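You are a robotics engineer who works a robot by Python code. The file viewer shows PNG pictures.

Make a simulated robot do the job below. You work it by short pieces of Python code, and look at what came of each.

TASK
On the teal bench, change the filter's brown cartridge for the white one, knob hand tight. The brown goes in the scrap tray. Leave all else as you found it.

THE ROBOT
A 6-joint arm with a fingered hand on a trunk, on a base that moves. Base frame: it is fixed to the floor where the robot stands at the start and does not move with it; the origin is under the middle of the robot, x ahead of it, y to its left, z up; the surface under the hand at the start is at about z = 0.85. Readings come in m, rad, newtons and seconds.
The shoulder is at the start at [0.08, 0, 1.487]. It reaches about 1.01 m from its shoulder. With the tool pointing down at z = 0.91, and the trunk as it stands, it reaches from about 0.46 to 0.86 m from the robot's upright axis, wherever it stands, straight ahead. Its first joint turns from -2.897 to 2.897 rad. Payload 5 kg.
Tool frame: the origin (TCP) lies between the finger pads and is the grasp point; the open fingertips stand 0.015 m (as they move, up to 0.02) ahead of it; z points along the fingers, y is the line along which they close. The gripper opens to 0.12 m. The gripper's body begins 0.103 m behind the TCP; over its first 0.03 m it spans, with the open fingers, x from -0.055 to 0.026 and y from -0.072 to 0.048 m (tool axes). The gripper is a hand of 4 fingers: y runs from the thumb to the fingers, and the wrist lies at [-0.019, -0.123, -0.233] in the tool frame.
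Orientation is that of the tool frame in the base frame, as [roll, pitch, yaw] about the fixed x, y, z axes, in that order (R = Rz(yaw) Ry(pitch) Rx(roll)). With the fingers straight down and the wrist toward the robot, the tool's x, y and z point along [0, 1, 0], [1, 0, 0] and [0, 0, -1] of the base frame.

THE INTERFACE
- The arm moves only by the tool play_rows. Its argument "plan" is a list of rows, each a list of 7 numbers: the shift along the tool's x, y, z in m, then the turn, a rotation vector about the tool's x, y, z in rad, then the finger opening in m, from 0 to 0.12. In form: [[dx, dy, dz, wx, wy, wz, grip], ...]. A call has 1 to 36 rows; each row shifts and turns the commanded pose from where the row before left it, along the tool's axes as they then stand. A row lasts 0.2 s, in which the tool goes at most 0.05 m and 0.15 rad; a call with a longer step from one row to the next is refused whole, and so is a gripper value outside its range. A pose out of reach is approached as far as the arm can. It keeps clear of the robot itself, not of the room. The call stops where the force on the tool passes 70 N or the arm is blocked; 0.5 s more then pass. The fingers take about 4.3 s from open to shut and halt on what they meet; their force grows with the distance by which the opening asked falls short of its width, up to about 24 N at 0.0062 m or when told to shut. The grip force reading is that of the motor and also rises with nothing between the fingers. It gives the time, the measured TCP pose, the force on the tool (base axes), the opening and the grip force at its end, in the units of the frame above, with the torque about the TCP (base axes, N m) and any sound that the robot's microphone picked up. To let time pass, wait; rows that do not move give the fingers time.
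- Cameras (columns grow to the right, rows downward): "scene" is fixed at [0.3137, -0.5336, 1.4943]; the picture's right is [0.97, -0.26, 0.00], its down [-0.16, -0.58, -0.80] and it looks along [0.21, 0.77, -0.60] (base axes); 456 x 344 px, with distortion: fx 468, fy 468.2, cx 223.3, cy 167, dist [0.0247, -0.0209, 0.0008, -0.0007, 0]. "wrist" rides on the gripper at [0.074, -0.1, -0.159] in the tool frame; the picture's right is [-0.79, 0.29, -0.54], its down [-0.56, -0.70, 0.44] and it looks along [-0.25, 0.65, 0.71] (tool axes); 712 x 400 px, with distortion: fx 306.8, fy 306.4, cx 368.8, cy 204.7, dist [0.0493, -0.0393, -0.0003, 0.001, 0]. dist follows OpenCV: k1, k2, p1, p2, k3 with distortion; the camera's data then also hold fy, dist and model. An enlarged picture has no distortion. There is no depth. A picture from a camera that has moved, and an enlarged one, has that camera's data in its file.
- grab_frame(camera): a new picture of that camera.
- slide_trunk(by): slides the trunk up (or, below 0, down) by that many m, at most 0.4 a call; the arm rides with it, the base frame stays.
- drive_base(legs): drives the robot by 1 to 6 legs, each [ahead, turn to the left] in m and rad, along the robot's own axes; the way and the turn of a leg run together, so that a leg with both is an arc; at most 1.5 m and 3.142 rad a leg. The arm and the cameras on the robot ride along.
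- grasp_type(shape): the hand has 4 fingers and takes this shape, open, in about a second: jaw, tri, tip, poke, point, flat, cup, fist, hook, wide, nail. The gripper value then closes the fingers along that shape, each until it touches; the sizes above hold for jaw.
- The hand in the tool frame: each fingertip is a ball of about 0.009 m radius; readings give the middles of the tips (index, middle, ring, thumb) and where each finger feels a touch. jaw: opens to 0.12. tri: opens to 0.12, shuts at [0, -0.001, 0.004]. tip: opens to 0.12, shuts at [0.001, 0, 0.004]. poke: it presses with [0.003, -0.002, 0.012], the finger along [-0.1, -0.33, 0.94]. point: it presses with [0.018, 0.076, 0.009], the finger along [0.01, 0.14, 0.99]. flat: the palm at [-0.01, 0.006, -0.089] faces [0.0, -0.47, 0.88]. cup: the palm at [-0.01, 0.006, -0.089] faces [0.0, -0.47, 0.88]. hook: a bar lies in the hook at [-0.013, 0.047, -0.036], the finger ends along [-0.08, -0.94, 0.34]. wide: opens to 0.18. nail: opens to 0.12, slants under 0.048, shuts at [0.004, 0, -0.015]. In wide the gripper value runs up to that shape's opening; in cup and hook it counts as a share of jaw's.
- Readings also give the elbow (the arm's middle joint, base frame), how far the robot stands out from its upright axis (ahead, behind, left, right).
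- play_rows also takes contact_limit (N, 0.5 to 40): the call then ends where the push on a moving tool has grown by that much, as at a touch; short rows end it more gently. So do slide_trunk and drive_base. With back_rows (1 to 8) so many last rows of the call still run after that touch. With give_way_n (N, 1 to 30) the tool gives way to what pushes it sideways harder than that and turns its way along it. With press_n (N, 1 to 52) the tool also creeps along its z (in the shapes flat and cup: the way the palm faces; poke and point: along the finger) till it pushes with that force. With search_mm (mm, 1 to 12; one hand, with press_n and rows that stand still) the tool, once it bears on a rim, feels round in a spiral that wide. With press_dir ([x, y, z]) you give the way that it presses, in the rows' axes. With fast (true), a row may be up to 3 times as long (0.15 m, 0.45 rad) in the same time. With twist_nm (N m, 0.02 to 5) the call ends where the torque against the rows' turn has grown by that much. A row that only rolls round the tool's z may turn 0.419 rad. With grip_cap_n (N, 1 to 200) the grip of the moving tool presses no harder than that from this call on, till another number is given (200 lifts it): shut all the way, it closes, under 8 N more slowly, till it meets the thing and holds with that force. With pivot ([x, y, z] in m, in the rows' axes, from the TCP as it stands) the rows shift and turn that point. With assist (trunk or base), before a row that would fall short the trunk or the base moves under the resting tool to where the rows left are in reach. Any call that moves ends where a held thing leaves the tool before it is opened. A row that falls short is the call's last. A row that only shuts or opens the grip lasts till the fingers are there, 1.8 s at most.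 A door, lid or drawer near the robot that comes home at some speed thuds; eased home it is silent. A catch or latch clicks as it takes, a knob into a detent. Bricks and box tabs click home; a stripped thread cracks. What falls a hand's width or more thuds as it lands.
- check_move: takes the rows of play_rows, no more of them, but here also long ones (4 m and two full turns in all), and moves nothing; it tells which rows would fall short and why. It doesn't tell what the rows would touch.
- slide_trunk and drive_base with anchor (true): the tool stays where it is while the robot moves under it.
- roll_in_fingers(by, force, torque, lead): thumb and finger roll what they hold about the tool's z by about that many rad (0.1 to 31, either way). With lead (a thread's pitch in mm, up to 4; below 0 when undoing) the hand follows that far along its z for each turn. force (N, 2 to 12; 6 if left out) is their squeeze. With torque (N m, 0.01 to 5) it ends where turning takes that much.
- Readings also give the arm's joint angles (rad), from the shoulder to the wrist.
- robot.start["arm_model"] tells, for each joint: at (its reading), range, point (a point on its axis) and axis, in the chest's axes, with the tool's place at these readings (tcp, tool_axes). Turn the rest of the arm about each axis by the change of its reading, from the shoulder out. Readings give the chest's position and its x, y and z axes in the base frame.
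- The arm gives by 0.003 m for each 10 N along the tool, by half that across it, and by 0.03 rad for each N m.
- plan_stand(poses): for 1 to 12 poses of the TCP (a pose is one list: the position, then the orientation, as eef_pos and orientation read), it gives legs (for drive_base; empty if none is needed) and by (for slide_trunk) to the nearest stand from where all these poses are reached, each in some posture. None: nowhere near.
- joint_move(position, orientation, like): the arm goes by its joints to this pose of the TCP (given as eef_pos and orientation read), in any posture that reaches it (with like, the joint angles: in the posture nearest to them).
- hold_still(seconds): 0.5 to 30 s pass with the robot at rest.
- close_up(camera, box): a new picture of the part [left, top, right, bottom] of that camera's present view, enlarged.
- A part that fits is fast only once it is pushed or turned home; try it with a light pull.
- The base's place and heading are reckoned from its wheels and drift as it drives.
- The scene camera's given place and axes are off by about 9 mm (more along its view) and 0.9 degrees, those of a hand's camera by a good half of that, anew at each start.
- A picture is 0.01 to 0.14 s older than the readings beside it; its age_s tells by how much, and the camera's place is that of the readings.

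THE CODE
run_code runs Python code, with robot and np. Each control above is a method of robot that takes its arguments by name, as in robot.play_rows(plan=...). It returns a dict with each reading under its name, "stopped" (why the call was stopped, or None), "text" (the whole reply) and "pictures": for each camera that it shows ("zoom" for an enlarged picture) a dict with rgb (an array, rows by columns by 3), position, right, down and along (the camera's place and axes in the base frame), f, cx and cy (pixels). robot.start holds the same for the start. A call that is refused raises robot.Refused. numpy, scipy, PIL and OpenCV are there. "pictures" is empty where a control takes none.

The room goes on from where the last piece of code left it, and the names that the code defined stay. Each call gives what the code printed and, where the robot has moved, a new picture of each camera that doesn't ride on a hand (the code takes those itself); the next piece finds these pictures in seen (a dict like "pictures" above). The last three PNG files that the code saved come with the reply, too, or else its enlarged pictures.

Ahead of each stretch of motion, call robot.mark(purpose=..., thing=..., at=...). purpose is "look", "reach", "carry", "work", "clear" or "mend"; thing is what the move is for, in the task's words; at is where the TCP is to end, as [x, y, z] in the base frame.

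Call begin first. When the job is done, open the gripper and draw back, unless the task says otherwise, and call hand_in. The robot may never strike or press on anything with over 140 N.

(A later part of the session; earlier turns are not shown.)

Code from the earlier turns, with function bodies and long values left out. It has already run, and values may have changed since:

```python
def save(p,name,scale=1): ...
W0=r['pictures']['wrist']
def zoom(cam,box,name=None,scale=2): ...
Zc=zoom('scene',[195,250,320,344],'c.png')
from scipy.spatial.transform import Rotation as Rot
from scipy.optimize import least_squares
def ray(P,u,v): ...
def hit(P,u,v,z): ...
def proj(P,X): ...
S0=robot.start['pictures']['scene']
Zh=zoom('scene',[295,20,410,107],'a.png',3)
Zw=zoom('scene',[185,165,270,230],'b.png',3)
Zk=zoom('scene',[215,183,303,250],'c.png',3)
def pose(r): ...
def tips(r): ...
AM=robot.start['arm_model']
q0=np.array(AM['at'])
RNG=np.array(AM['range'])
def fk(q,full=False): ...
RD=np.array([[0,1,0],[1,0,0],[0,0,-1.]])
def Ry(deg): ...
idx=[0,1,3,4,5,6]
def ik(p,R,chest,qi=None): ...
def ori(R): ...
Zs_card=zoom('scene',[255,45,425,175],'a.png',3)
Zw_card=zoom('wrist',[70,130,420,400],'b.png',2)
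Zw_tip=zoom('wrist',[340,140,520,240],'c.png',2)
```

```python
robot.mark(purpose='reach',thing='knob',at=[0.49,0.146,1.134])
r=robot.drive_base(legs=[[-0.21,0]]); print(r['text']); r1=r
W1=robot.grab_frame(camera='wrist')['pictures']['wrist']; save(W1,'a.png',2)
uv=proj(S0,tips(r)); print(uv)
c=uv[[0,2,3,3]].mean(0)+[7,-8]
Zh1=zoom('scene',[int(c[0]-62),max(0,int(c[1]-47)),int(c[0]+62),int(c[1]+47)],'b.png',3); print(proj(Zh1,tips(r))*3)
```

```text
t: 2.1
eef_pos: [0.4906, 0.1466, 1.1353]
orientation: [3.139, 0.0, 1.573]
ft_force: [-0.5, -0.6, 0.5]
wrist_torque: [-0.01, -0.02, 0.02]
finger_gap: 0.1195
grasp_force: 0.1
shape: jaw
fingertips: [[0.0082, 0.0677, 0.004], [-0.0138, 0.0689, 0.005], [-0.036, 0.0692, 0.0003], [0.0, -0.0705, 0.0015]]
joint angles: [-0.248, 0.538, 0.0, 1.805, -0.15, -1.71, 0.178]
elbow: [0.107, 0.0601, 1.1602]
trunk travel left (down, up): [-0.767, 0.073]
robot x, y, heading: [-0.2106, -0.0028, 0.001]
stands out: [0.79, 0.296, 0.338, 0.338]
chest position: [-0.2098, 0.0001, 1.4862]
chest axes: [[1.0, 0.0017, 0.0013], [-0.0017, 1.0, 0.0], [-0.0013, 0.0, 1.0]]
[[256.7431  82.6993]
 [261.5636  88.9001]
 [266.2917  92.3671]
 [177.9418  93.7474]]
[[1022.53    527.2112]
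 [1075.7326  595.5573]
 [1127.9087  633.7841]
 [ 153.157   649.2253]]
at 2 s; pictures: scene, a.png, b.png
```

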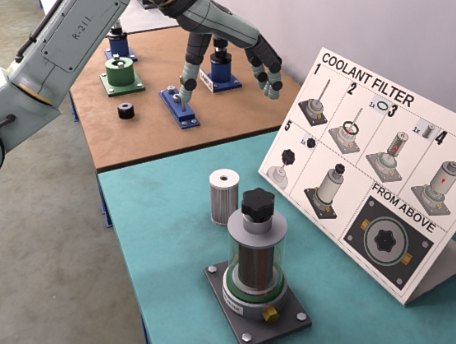

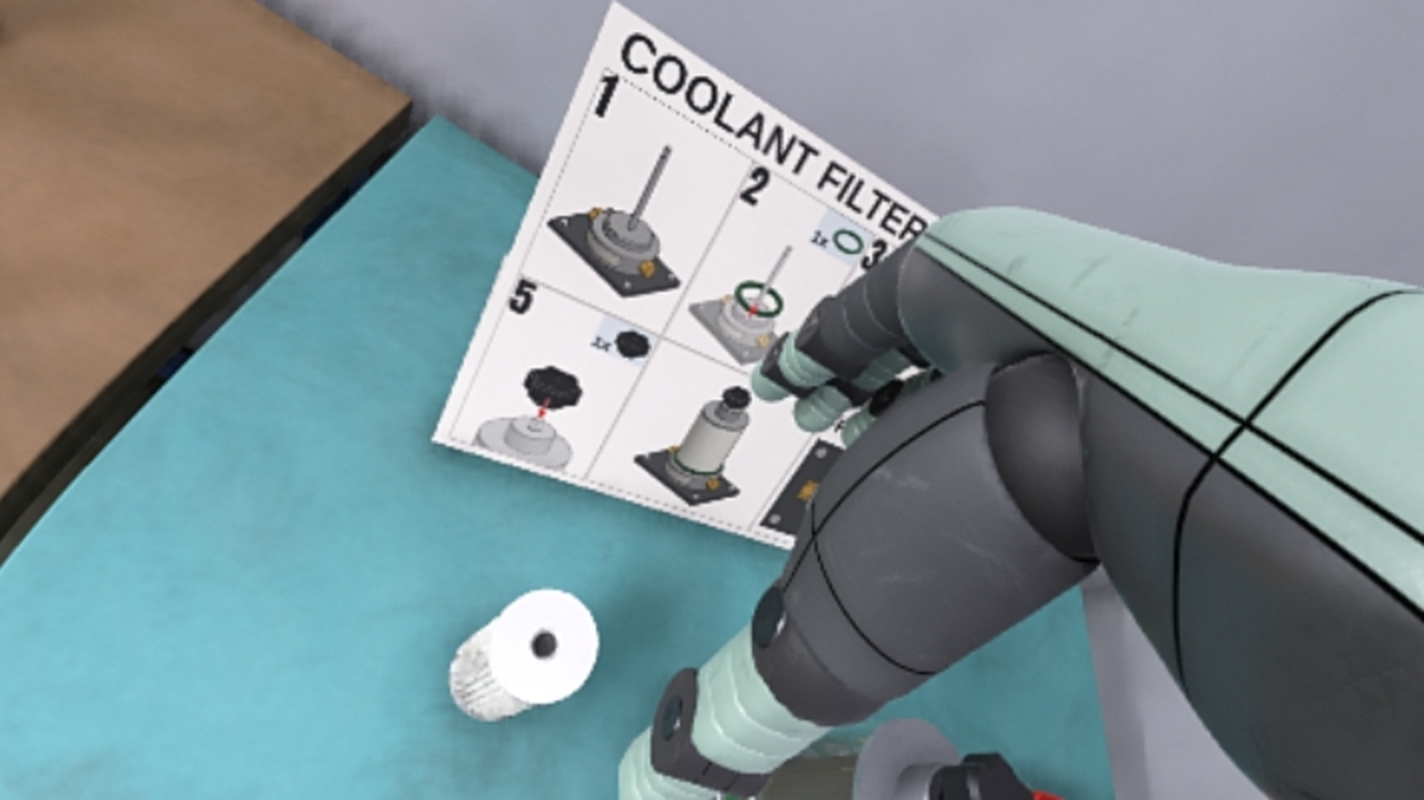

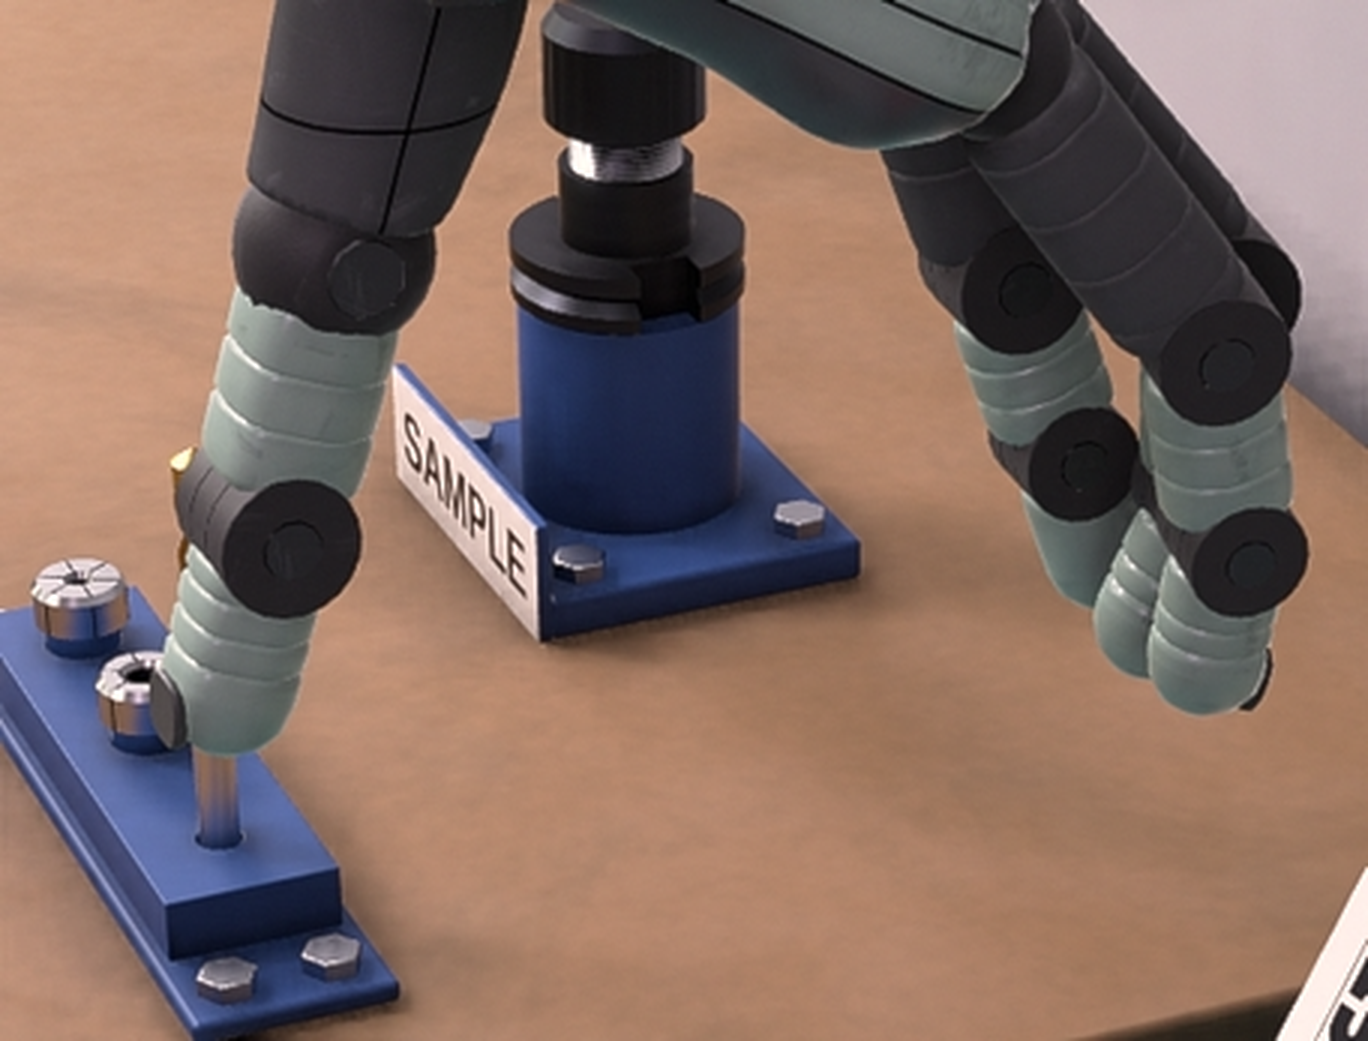

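```python
Zw1_card=zoom('wrist',[200,0,480,290],'a.png',2)
Zw1_white=zoom('wrist',[200,285,330,370],'b.png',2)
Zs_card2=zoom('scene',[255,40,456,310],'c.png',3)
c=hit(Zk,673/3,223/3,1.067)
for u,v in[(688,72),(658,386),(897,170),(884,312),(447,285),(470,138)]:
    d=hit(Zk,u/3,v/3,1.067)-c; print(np.degrees(np.arctan2(d[1],d[0])),np.linalg.norm(d))
print(hit(W1,1045/2,795/2,.88))
```

```text
67.84174305974106 0.02173838249564015
-111.89020260177398 0.022236938072782233
4.563422541154542 0.022162304633825552
-49.12312915425816 0.021792552683527387
-172.66808503479754 0.02241556174745101
131.0793879429799 0.02154924130603826
[ 0.5998 -0.3457  0.88  ]
at 2 s; pictures: a.png, b.png, c.png
```

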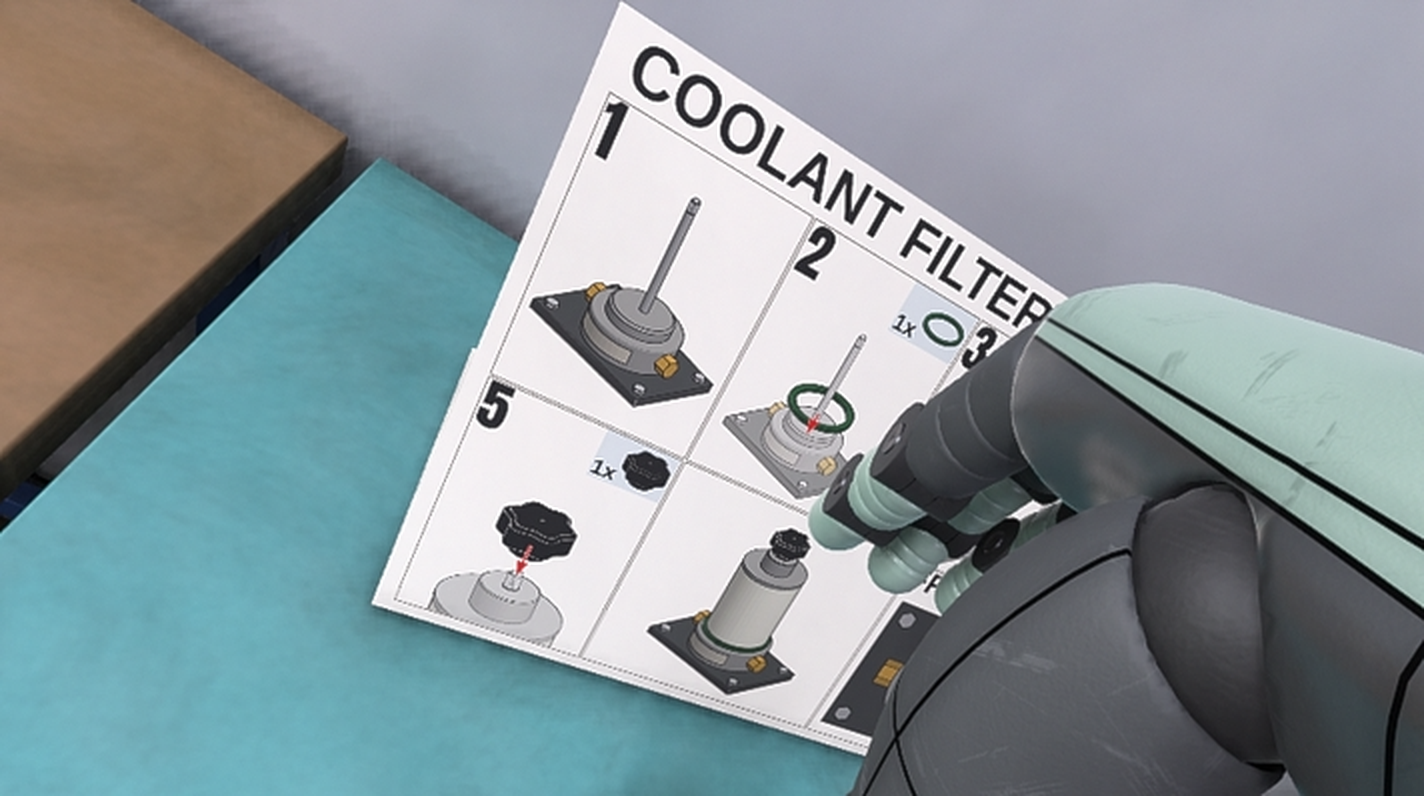

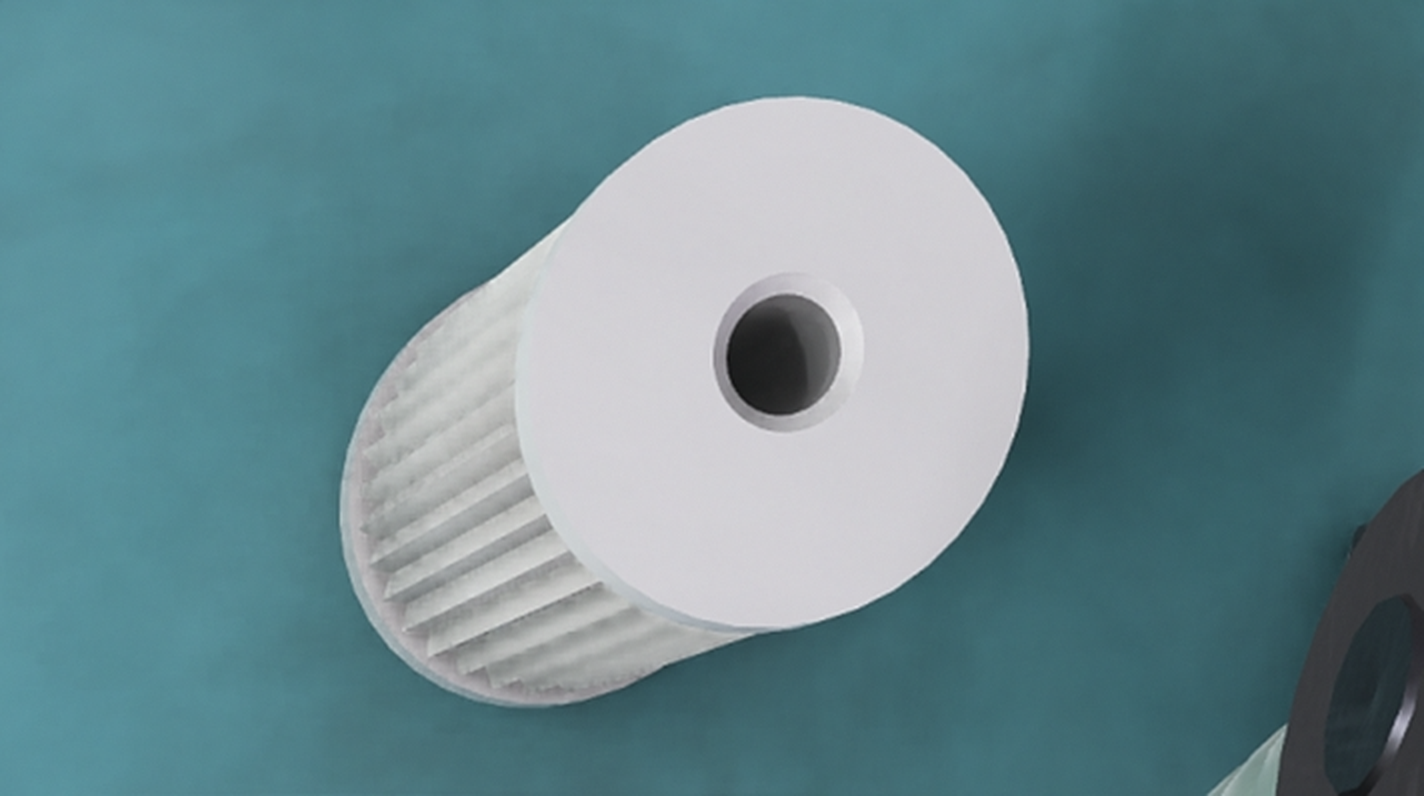

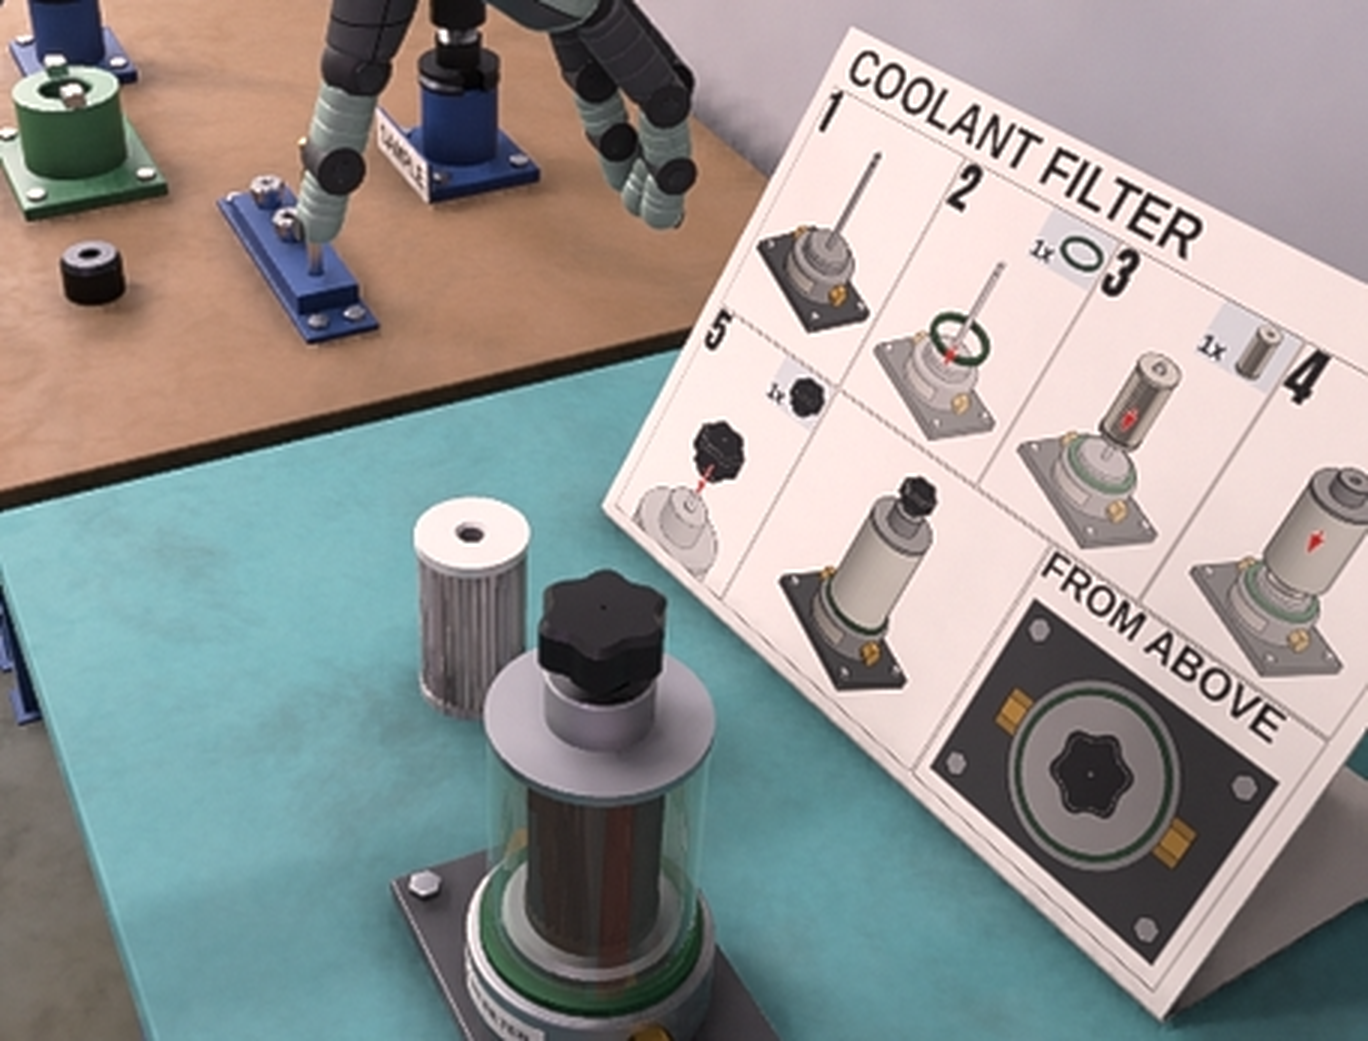

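```python
CAL={'scene':np.zeros(6),'wrist':np.zeros(6)}
def camof(P): return 'scene' if np.linalg.norm(np.array(P['position'])-[0.3137,-0.5336,1.4943])<.01 else 'wrist'
def cor(P,cal=None):
    x=(cal or CAL)[camof(P)]
    A=np.array([P['right'],P['down'],P['along']]).T
    B=A@Rot.from_rotvec(x[3:]).as_matrix()
    Q=dict(P);Q['position']=np.array(P['position'])+A@x[:3];Q['right'],Q['down'],Q['along']=B.T
    return Q
def px(u,v,s): return np.array([(u+.5)/s-.5,(v+.5)/s-.5])
def tri(obs):
    A=np.zeros((3,3));b=np.zeros(3)
    for P,uv in obs:
        o,d=ray(cor(P),*uv);M=np.eye(3)-np.outer(d,d);A+=M;b+=M@o
    return np.linalg.solve(A,b)
for P in (Zh,Zw_card,W0,Zw_tip): P['pre']=True
KN=[]  # known pts
for P,rr,s,uvs in((Zh,robot.start,3,[(960,597),(1043,668),(1137,697),(130,733)]),(Zh1,r1,3,[(1097,553),(1150,622),(1207,655),(232,690)]),(Zw_tip,robot.start,2,[(360,410),(532,533),(725,620)])):
    for X,uv in zip(tips(rr),uvs): KN.append((P,X,px(*uv,s),0.001))
TIE={}
for n,a,b,c in[('J1',(784,287),(895,188),(813,218)),('J2',(519,768),(728,514),(685,460)),('J3',(277,594),(369,442),(491,375)),('J4',(1104,461),(1187,299),(979,318)),('rod',(601,279),(684,180),(696,200)),('ring',(1025,486),(1127,316),(942,329)),('LL',(29,1013),(244,735),(372,603))]:
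    TIE[n]=[(Zs_card,px(*a,3)),(Zw_card,px(*b,2)),(Zw1_card,px(*c,2))]
TIE['UL']=[(Zs_card2,px(853,26,3)),(Zw1_card,px(622,2,2)),(W0,px(327,180,2))]
TIE['b1']=[(Zs_card2,px(1039,630,3)),(Zw1_card,px(907,620,2))]
TIE['b2']=[(Zs_card2,px(955,763,3)),(Zw1_card,px(843,713,2))]
TIE['b3']=[(Zs_card2,px(1244,787,3)),(Zw_card,px(1306,692,2))]
TIE['b4']=[(Zs_card2,px(1146,929,3)),(Zw_card,px(1219,786,2))]
TIE['white']=[(Zw,px(632,206,3)),(Zw1_white,px(788,352,2))]
def BA(verbose=True):
    names=list(TIE); X0=np.array([tri(TIE[n]) for n in names])
    def f(x,det=False):
        cal={'scene':x[:6],'wrist':x[6:12]}; od=np.r_[x[12:14],0]; Rz=Rot.from_euler('z',x[14]).as_matrix(); X=x[15:].reshape(-1,3); res=[];lab=[]
        cache={}
        def C(P):
            if id(P) not in cache: cache[id(P)]=cor(P,cal)
            return cache[id(P)]
        for P,Y,uv,sg in KN:
            Q=C(P)
            if P.get('pre') and camof(P)=='scene': Y=Rz@Y+od
            res.append((proj(Q,Y)[0]-uv)/P['f']*np.dot(Y-Q['position'],Q['along'])/sg);lab.append('k'+camof(P))
        for n,Y in zip(names,X):
            for P,uv in TIE[n]:
                Q=C(P);Y2=Rz.T@(Y-od) if P.get('pre') and camof(P)=='wrist' else Y
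                res.append((proj(Q,Y2)[0]-uv)/P['f']*np.dot(Y2-Q['position'],Q['along'])/0.0008);lab.append(n+camof(P))
        if det: return res,lab
        return np.r_[np.concatenate(res),x[:3]/[.006,.006,.01],x[3:6]/.012,x[6:9]/[.003,.003,.005],x[9:12]/.007,x[12:14]/.003,x[14]/.004]
    s=least_squares(f,np.r_[CAL['scene'],CAL['wrist'],0,0,0,X0.ravel()],x_scale=0.01)
    CAL['scene']=s.x[:6];CAL['wrist']=s.x[6:12]
    res,lab=f(s.x,True)
    print(CAL,s.x[12:15],'rms',np.sqrt(np.mean(np.square(res))))
    print([(l,np.round(a,1)) for l,a in zip(lab,res) if np.abs(a).max()>1.5])
    return dict(zip(names,s.x[15:].reshape(-1,3)))
PT=BA(); print(PT)
def H(P,u,v,s,z): return hit(cor(P),*px(u,v,s),z)
for z in (.855,.863): print((H(Zc,125,143,2,z)+H(Zc,777,487,2,z))/2)
for z in (1.06,1.07): print(H(Zk,673,223,3,z))
```

```text
{'scene': array([-0.0032, -0.0039,  0.0048,  0.0018, -0.0113,  0.0088]), 'wrist': array([ 0.0002,  0.0023,  0.0022, -0.0047, -0.0035,  0.0047])} [ 0.0018 -0.0003  0.0014] rms 0.34812133763819225
[]
{'J1': array([0.7548, 0.2022, 1.0894]), 'J2': array([0.6915, 0.1832, 0.9759]), 'J3': array([0.6642, 0.2794, 0.9757]), 'J4': array([0.7821, 0.1051, 1.09  ]), 'rod': array([0.731 , 0.2479, 1.0734]), 'ring': array([0.7722, 0.1174, 1.0782]), 'LL': array([0.5949, 0.269 , 0.8566]), 'UL': array([0.7402, 0.3111, 1.1166]), 'b1': array([0.7191, 0.0156, 0.9452]), 'b2': array([0.682 , 0.0049, 0.88  ]), 'b3': array([ 0.7505, -0.0965,  0.9453]), 'b4': array([ 0.7137, -0.1072,  0.8801]), 'white': array([0.4855, 0.1497, 0.9509])}
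[ 0.4851 -0.0451  0.855 ]
[ 0.483  -0.0511  0.863 ]
[ 0.4859 -0.043   1.06  ]
[ 0.4819 -0.0542  1.07  ]
at 2 s; pictures: none, as the robot has not moved
```

```python
LAST=[r1]; GRIP=[0.12]
def brief(r):
    p,R=pose(r); e=Rot.from_matrix(R@RD.T).as_euler('zyx',degrees=True)
    print('t',r['t'],'p',p,'yaw,tilt',np.round(e,2),'F',r['ft_force'],'T',r['wrist_torque'],'gap',r['finger_gap'],'gf',r['grasp_force'],'stop',r['stopped'])
    skip={'t','eef_pos','orientation','ft_force','wrist_torque','finger_gap','grasp_force','stopped','text','pictures','shape','elbow','robot x, y, heading','stands out','chest position','chest axes','joint angles','trunk travel left (down, up)'}
    print('   ',{k:v for k,v in r.items() if k not in skip})
def torows(ps,Rs,gs,start=None):
    p,R=start or pose(LAST[0]); rows=[]
    for q,Q,g in zip(ps,Rs,gs):
        rows.append([float(a) for a in np.r_[R.T@(q-p),Rot.from_matrix(R.T@Q).as_rotvec(),g]]); p,R=q,Q
    return rows
def plan(wps,R1=None,grip=None,v=0.04,w=0.13,blend=0.03,rot_span=(0,1),ramp=2):
    p0,R0=pose(LAST[0]); R1=R0 if R1 is None else R1; g=GRIP[0] if grip is None else grip
    P=[p0]+[np.array(a,float) for a in wps]; D=[P[0]]
    for i in range(1,len(P)-1):
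        a,b,c=P[i-1],P[i],P[i+1]; la,lc=np.linalg.norm(a-b),np.linalg.norm(c-b)
        bl=blend[i-1] if hasattr(blend,'__len__') else blend
        s=b+(a-b)/la*min(bl,la*.5); e=b+(c-b)/lc*min(bl,lc*.5)
        D+=[(1-t)**2*s+2*t*(1-t)*b+t*t*e for t in np.linspace(0,1,12)]
    D=np.array(D+[P[-1]]); S=np.r_[0,np.cumsum(np.linalg.norm(np.diff(D,axis=0),axis=1))]; L=S[-1]
    rv=Rot.from_matrix(R0.T@R1).as_rotvec(); need=max(L/v,np.linalg.norm(rv)/w/(rot_span[1]-rot_span[0]),1e-6)
    n=1
    while True:
        k=np.arange(n); sp=np.minimum(1,np.minimum(k+1,n-k)/(ramp+1))
        if sp.sum()>=need: break
        n+=1
    u=np.cumsum(sp)/sp.sum()
    ps=[np.array([np.interp(t*L,S,D[:,j]) for j in range(3)]) for t in u]
    Rs=[R0@Rot.from_rotvec(rv*np.clip((t-rot_span[0])/(rot_span[1]-rot_span[0]),0,1)).as_matrix() for t in u]
    return torows(ps,Rs,[g]*n)
def play(rows,quiet=False,**kw):
    r=robot.play_rows(plan=rows,**kw); LAST[0]=r; GRIP[0]=rows[-1][6]
    if not quiet: brief(r)
    return r
def still(n,g=None): return [[0,0,0,0,0,0,GRIP[0] if g is None else g]]*n
robot.mark(purpose='reach',thing='knob',at=[0.483,-0.051,1.115])
r=robot.grasp_type(shape='tri'); LAST[0]=r; brief(r)
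rows=plan([[0.483,-0.051,1.115]],Ry(-58),grip=0.085)
c=robot.check_move(plan=rows); print(len(rows),c['text'])
```

```text
t 3.0 p [0.4915 0.1469 1.1338] yaw,tilt [ 0.13 -0.03  0.  ] F [0.2, 0.4, 0.1] T [-0.01, 0.01, -0.02] gap 0.1184 gf 0.0 stop None
    {'fingertips': [[0.0107, 0.0677, 0.0045], [-0.0109, 0.0696, 0.005], [-0.0333, -0.0094, -0.0587], [0.0, -0.0705, 0.0015]]}
10 every row is in reach
fingertips at the last pose, as now bent (base frame): [[0.528, -0.102, 1.111], [0.51, -0.115, 1.11], [0.45, -0.06, 1.174], [0.446, 0.009, 1.113]]
at 3 s; pictures: scene
```

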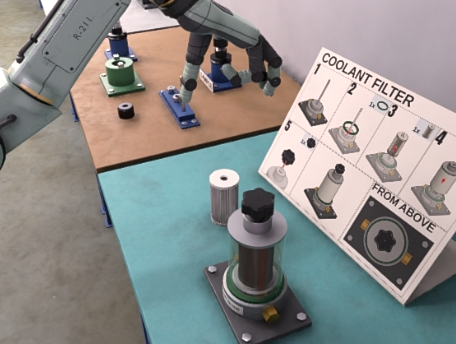

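```python
r=play(rows); r2=r; print(r['joint angles'],r['chest position'])
W2=robot.grab_frame(camera='wrist')['pictures']['wrist']; save(W2,'a.png',2)
def zoomat(cam,X,half,name=None,scale=None):
    P=S0 if cam=='scene' else robot.grab_frame(camera='wrist')['pictures']['wrist']
    c=proj(cor(P),X)[0]; h,w=P['rgb'].shape[:2]; hv=half*h/w
    c=np.clip(c,[half,hv],[w-half,h-hv])
    return zoom(cam,[int(c[0]-half),int(c[1]-hv),int(c[0]+half),int(c[1]+hv)],name,scale or (3 if cam=='scene' else 2))
Zh2=zoomat('scene',[.483,-.051,1.105],62,'b.png'); print(proj(cor(Zh2),tips(r))*3+1)
Zw2=zoomat('wrist',[.483,-.051,1.0],110,'c.png'); print(proj(cor(Zw2),[.483,-.051,1.067])*2+.5)
```

```text
t 5.5 p [ 0.4821 -0.0507  1.1137] yaw,tilt [-58.03   0.    -0.11] F [0.3, 0.3, -0.3] T [0.04, -0.01, 0.0] gap 0.0861 gf 0.0 stop None
    {'fingertips': [[0.0112, 0.0509, 0.005], [-0.0112, 0.0503, 0.0045], [-0.0326, -0.0082, -0.0654], [0.0001, -0.0517, 0.0035]], "joints allow a turn about the tool's z of": [0.349, -2.269]}
[-0.08, 0.546, 0.0, 1.719, -0.597, -1.873, 0.798] [-0.2075, 0.0005, 1.4873]
[[1081.059   634.5404]
 [ 961.9508  718.7085]
 [ 465.2844  103.1132]
 [ 379.3576  328.8332]]
[[935.8107 278.9285]]
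at 6 s; pictures: scene, a.png, b.png, c.png
```

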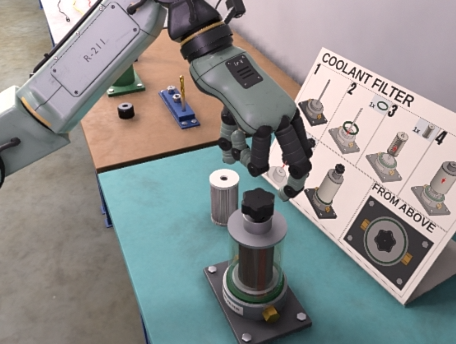

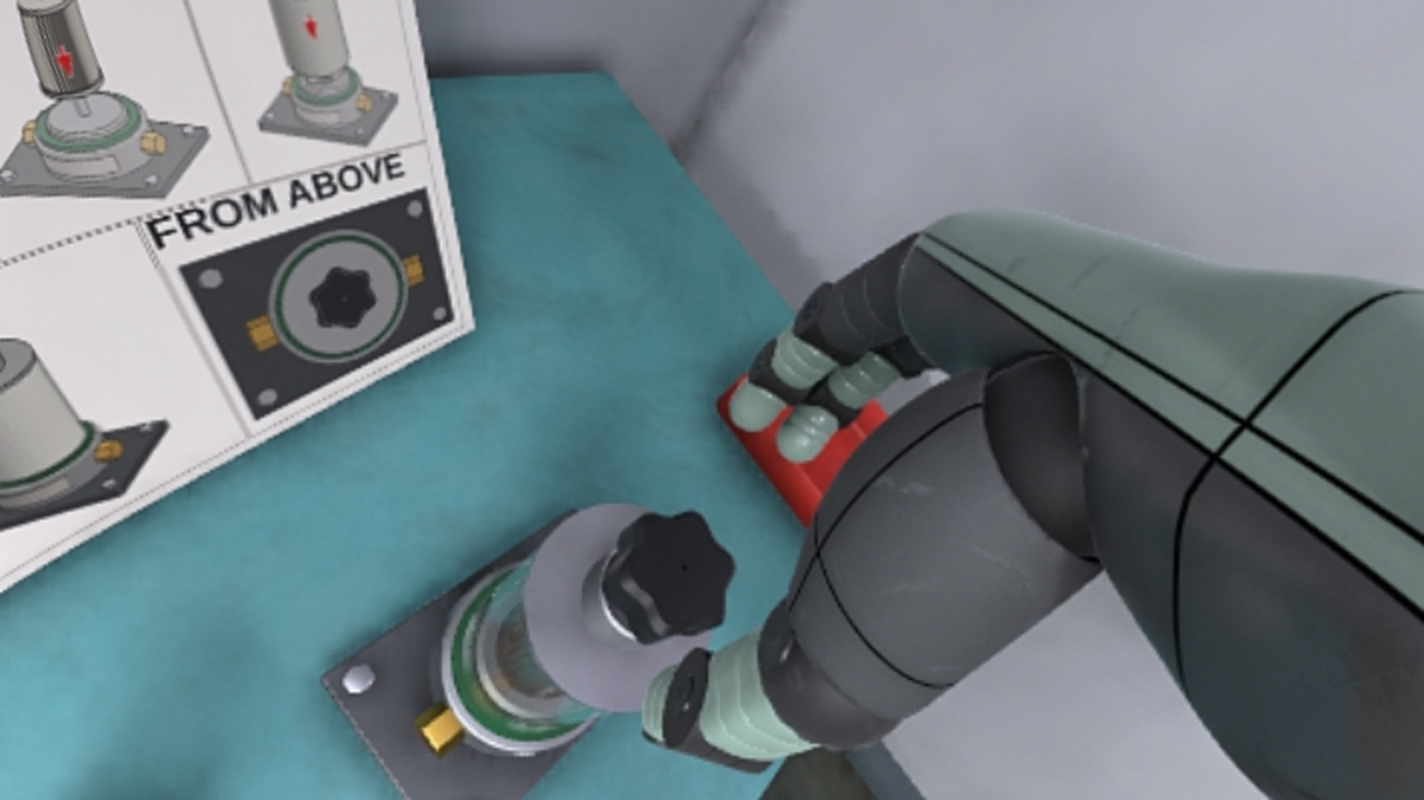

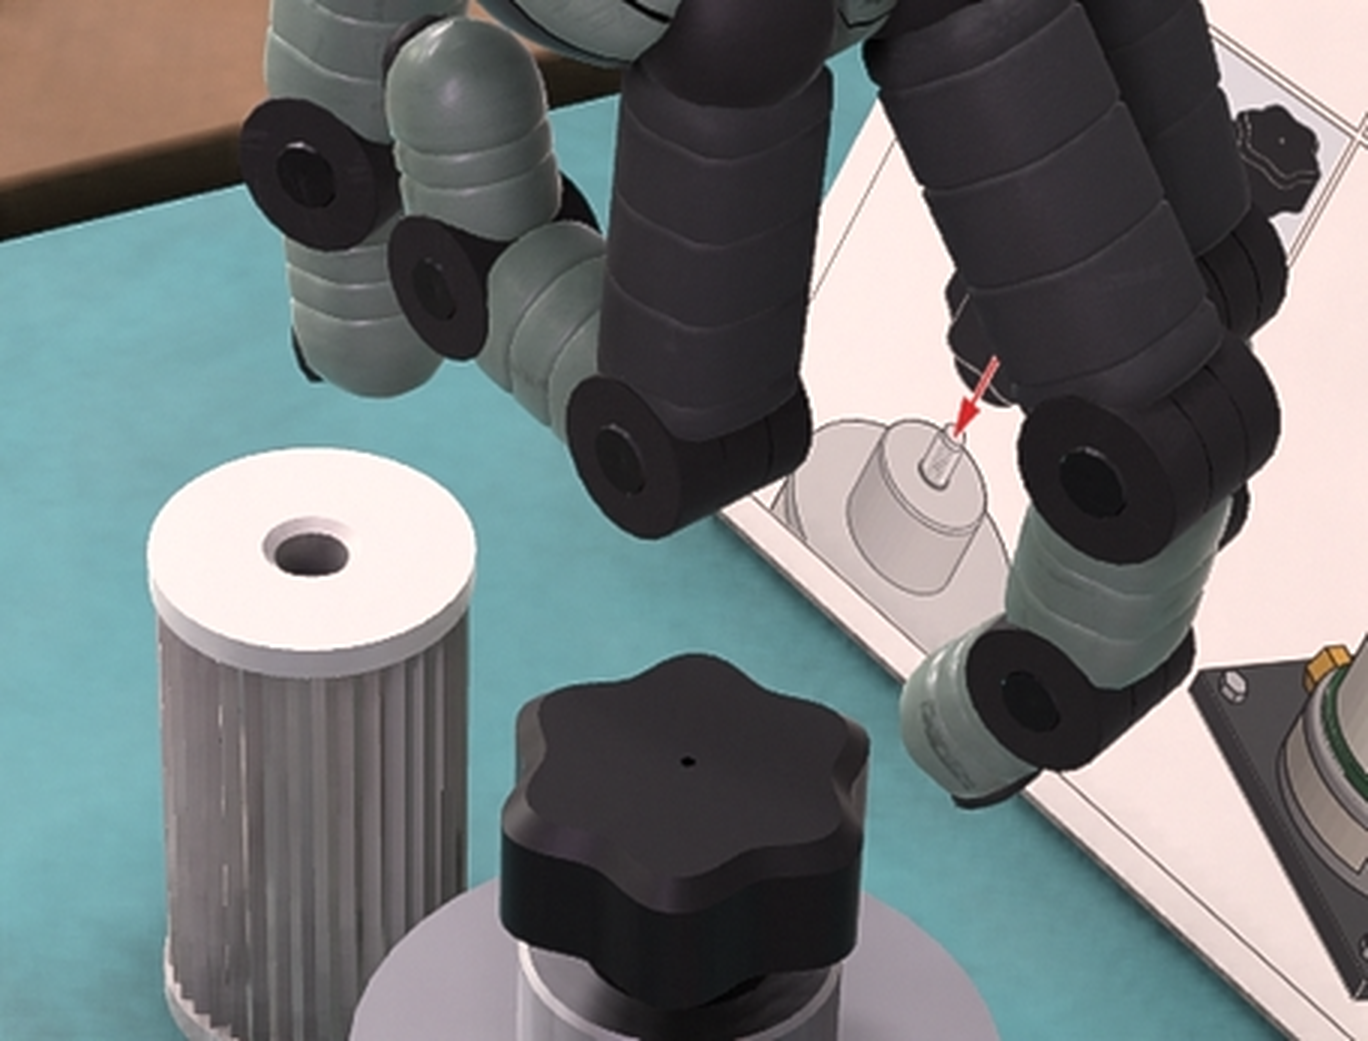

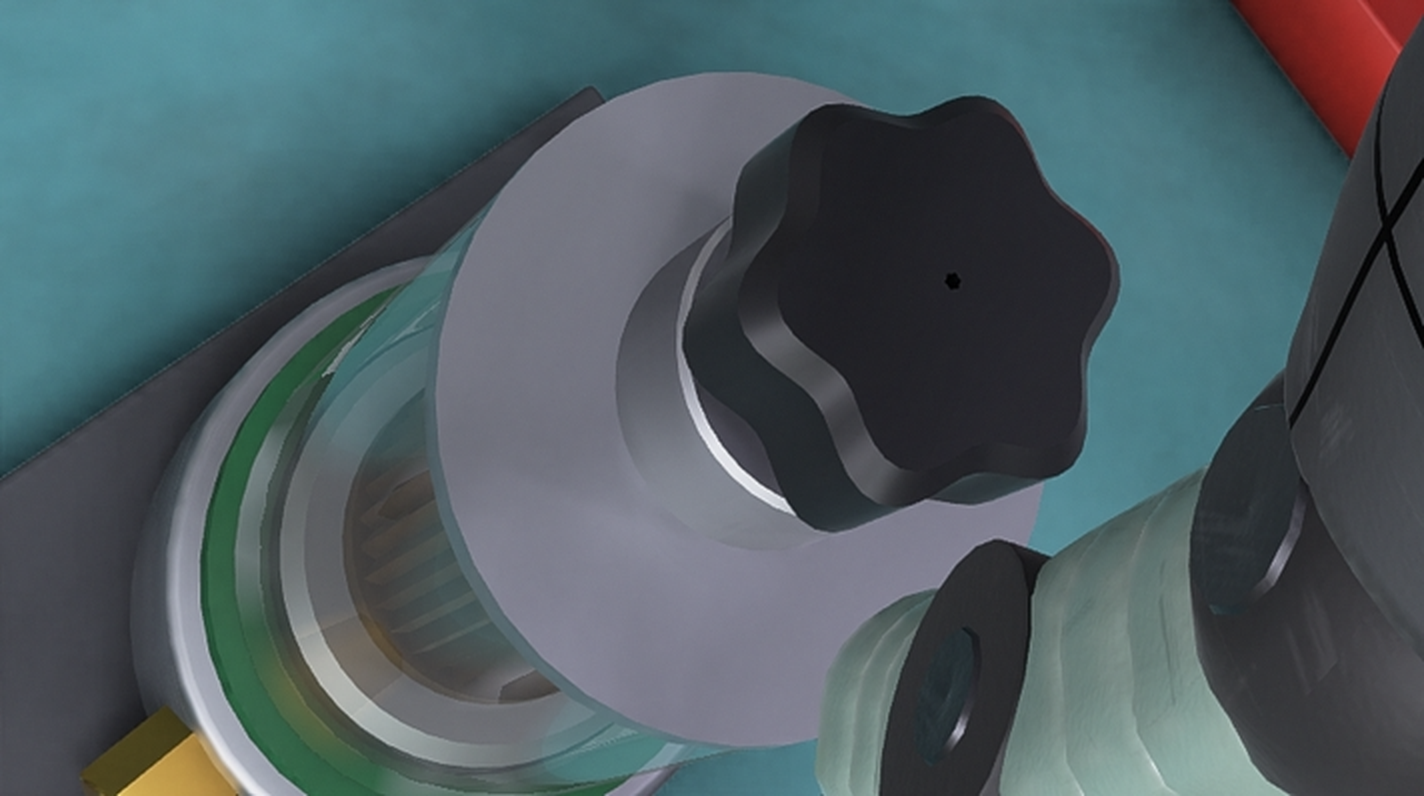

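```python
Zw2_card=zoom('wrist',[50,70,270,240],'a.png',2)
Zw2_tray=zoom('wrist',[335,170,485,275],'b.png',2)
Zw2_pl=zoom('wrist',[145,290,300,400],'c.png',2)
```

```text
at 6 s; pictures: a.png, b.png, c.png
```

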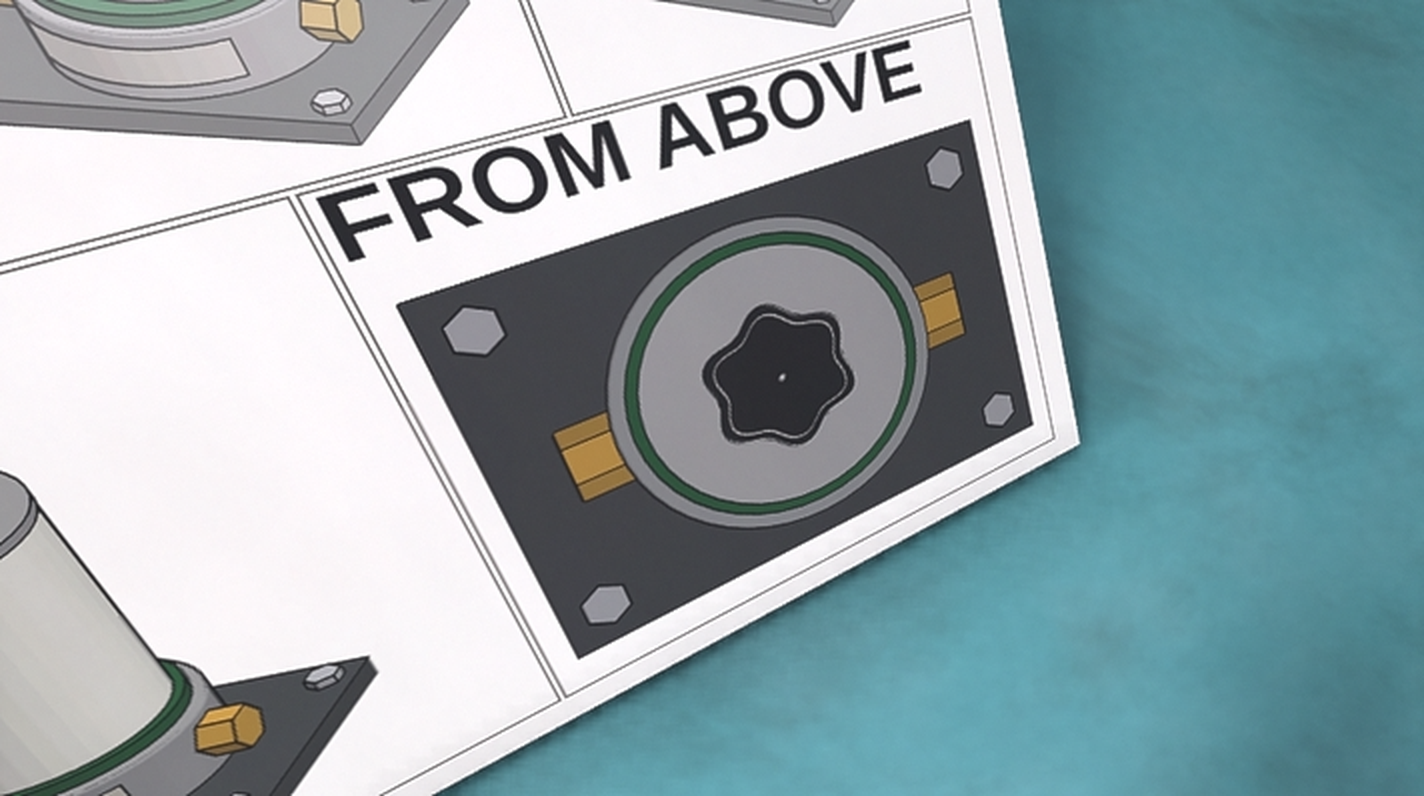

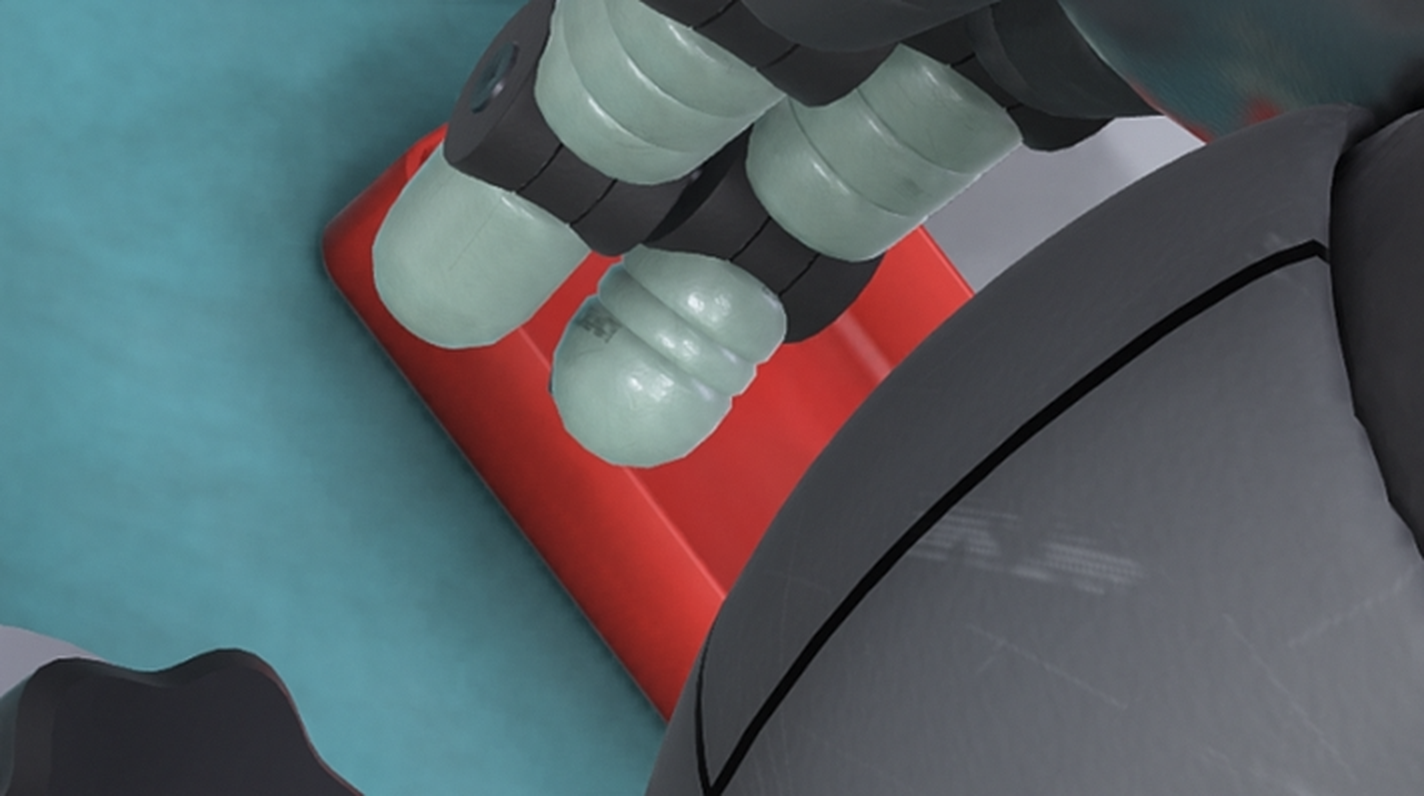

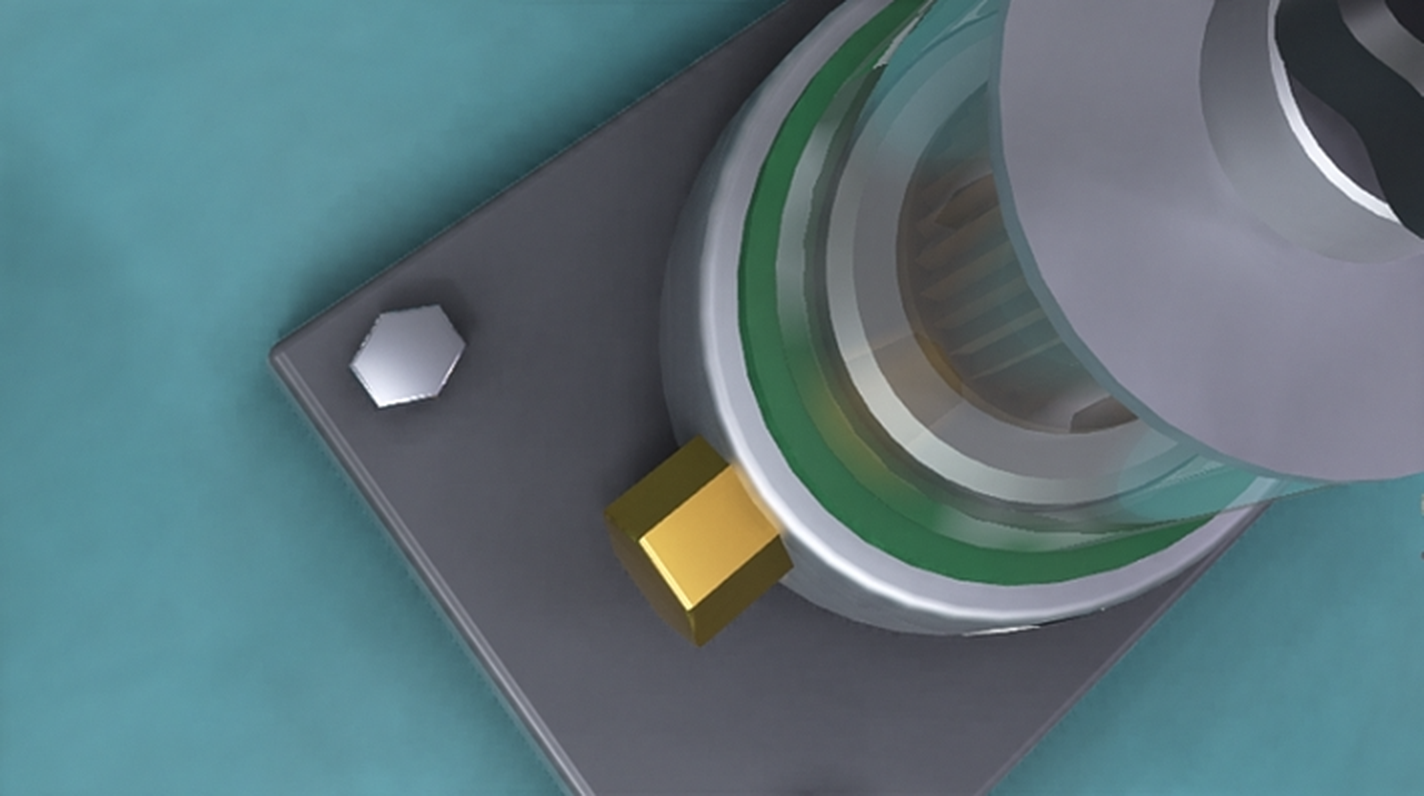

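```python
for n,uv in dict(b1=(474,331),b2=(606,604),b3=(944,169),b4=(998,410)).items(): TIE[n].append((Zw2_card,px(*uv,2)))
TIE['knob']=[(Zk,px(673,223,3)),(Zw2,px(952,281,2)),(Zh2,px(688,761,3))]
T2=tips(r2)
KN+=[(Zh2,T2[3],px(378,328,3),.001),(Zh2,T2[2],px(467,97,3),.0015),(Zw2_tray,T2[0],px(456,265,2),.001),(Zw2_tray,T2[1],px(638,382,2),.001)]
PT=BA(); print(PT['knob'],PT['white'],PT['LL'])
K=PT['knob']
def circ(c,r,n=200):
    t=np.linspace(0,2*np.pi,n); return np.array(c)+np.stack([r*np.cos(t),r*np.sin(t),0*t],1)
def fitcirc(obs,x0,fix={}):
    # obs: (P,scale,[(u,v)..]); params x,y,z,r
    fr=[i for i in range(4) if i not in fix]
    def full(y):
        x=np.array(x0,float); x[fr]=y
        for k,v in fix.items(): x[k]=v
        return x
    def f(y):
        x=full(y); return [np.linalg.norm(H(P,u,v,s,x[2])[:2]-x[:2])-x[3] for P,s,L in obs for u,v in L]
    s=least_squares(f,np.array(x0,float)[fr],x_scale=.01); return full(s.x),np.abs(s.fun).max()
print('lid',fitcirc([(Zk,3,[(195,660),(1122,680),(660,986),(400,925),(950,907),(300,452),(1000,460)]),(Zw2,2,[(730,72),(437,400),(540,146),(760,745),(560,660),(470,240)])],[.48,-.05,1.01,.044]))
print('boss top',fitcirc([(Zk,3,[(436,500),(888,520),(665,637),(520,597),(800,605)]),(Zw2,2,[(677,350),(700,255),(710,458),(780,511)])],[.48,-.05,1.03,.02]))
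print('white top',fitcirc([(Zw,3,[(394,215),(870,208),(632,62),(632,356),(480,319),(780,94)]),(Zw1_white,2,[(795,97),(1029,345),(900,585),(660,136),(960,175)])],[.48,.15,.95,.027]))
print('white hole',fitcirc([(Zw1_white,2,[(727,355),(841,352),(785,293),(782,415)])],[.48,.15,.95,.007],{2:PT['white'][2]-.002}))
print('white chamfer',fitcirc([(Zw1_white,2,[(713,355),(863,345),(792,272),(785,432)])],[.48,.15,.95,.007],{2:PT['white'][2]}))
print('white bottom',fitcirc([(Zw,3,[(422,868),(520,965),(640,990)])],[.48,.15,.85,.027],{0:PT['white'][0],1:PT['white'][1]}))
print('ring',fitcirc([(Zc,2,[(226,215),(651,205),(440,397),(300,352),(590,338)]),(Zw2_pl,2,[(738,290),(790,470),(1040,585),(800,100),(900,555)])],[.48,-.05,.89,.045]))
print('brown bottom',fitcirc([(Zc,2,[(313,175),(570,180),(440,284),(350,250)]),(Zw2_pl,2,[(897,250),(950,385),(1070,433),(930,140)])],[.48,-.05,.89,.027]))
print('knob side',[ (z,np.linalg.norm(H(Zk,655,v,3,z)[:2]-K[:2])) for v,z in((437,1.066),(437,1.064),(572,1.05),(572,1.047))])
print('tray base',[H(Zw2_tray,u,v,2,.85) for u,v in[(322,262),(668,720)]])
for z in (.88,.89,.9): print('rim',[H(Zw2_tray,u,v,2,z) for u,v in[(405,165),(722,595),(920,228),(972,292),(445,127)]],H(W1,1045,792,2,z))
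```

```text
{'scene': array([-0.0051, -0.0017,  0.0095,  0.0055, -0.0084,  0.0084]), 'wrist': array([ 0.0015,  0.003 ,  0.0041, -0.0015, -0.0069,  0.0088])} [ 0.001  -0.0003  0.0016] rms 0.35179396008939423
[('kscene', array([-1.7, -0.8]))]
[ 0.4823 -0.0523  1.069 ] [0.4865 0.1503 0.9517] [0.596  0.2697 0.858 ]
lid (array([ 0.4824, -0.0525,  1.0173,  0.0432]), np.float64(0.0012478557001817797))
boss top (array([ 0.4821, -0.0521,  1.0384,  0.021 ]), np.float64(0.00037724712131531266))
white top (array([0.4865, 0.1504, 0.9518, 0.0279]), np.float64(0.0003859433524113845))
white hole (array([0.4868, 0.1502, 0.9497, 0.0064]), np.float64(4.374782317557741e-05))
white chamfer (array([0.4867, 0.1503, 0.9517, 0.0084]), np.float64(4.03136161157714e-05))
white bottom (array([0.4865, 0.1503, 0.8523, 0.0279]), np.float64(0.000126456328137535))
ring (array([ 0.4823, -0.052 ,  0.8974,  0.0467]), np.float64(0.0017613893613878592))
brown bottom (array([ 0.4828, -0.0525,  0.91  ,  0.028 ]), np.float64(0.0001949168133104813))
knob side [(1.066, np.float64(0.02539457206085712)), (1.064, np.float64(0.02314851317983433)), (1.05, np.float64(0.025238982701956604)), (1.047, np.float64(0.02198982973088064))]
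tray base [array([ 0.5788, -0.3038,  0.85  ]), array([ 0.4404, -0.321 ,  0.85  ])]
rim [array([ 0.586 , -0.3161,  0.88  ]), array([ 0.4597, -0.3291,  0.88  ]), array([ 0.5115, -0.4769,  0.88  ]), array([ 0.4886, -0.4807,  0.88  ]), array([ 0.591 , -0.3349,  0.88  ])] [ 0.5952 -0.3324  0.88  ]
rim [array([ 0.5835, -0.3061,  0.89  ]), array([ 0.4605, -0.3188,  0.89  ]), array([ 0.511 , -0.4628,  0.89  ]), array([ 0.4886, -0.4665,  0.89  ]), array([ 0.5884, -0.3244,  0.89  ])] [ 0.5902 -0.3191  0.89  ]
rim [array([ 0.5811, -0.2961,  0.9   ]), array([ 0.4613, -0.3085,  0.9   ]), array([ 0.5104, -0.4487,  0.9   ]), array([ 0.4887, -0.4523,  0.9   ]), array([ 0.5858, -0.314 ,  0.9   ])] [ 0.5853 -0.3057  0.9   ]
at 6 s; pictures: none, as the robot has not moved
```

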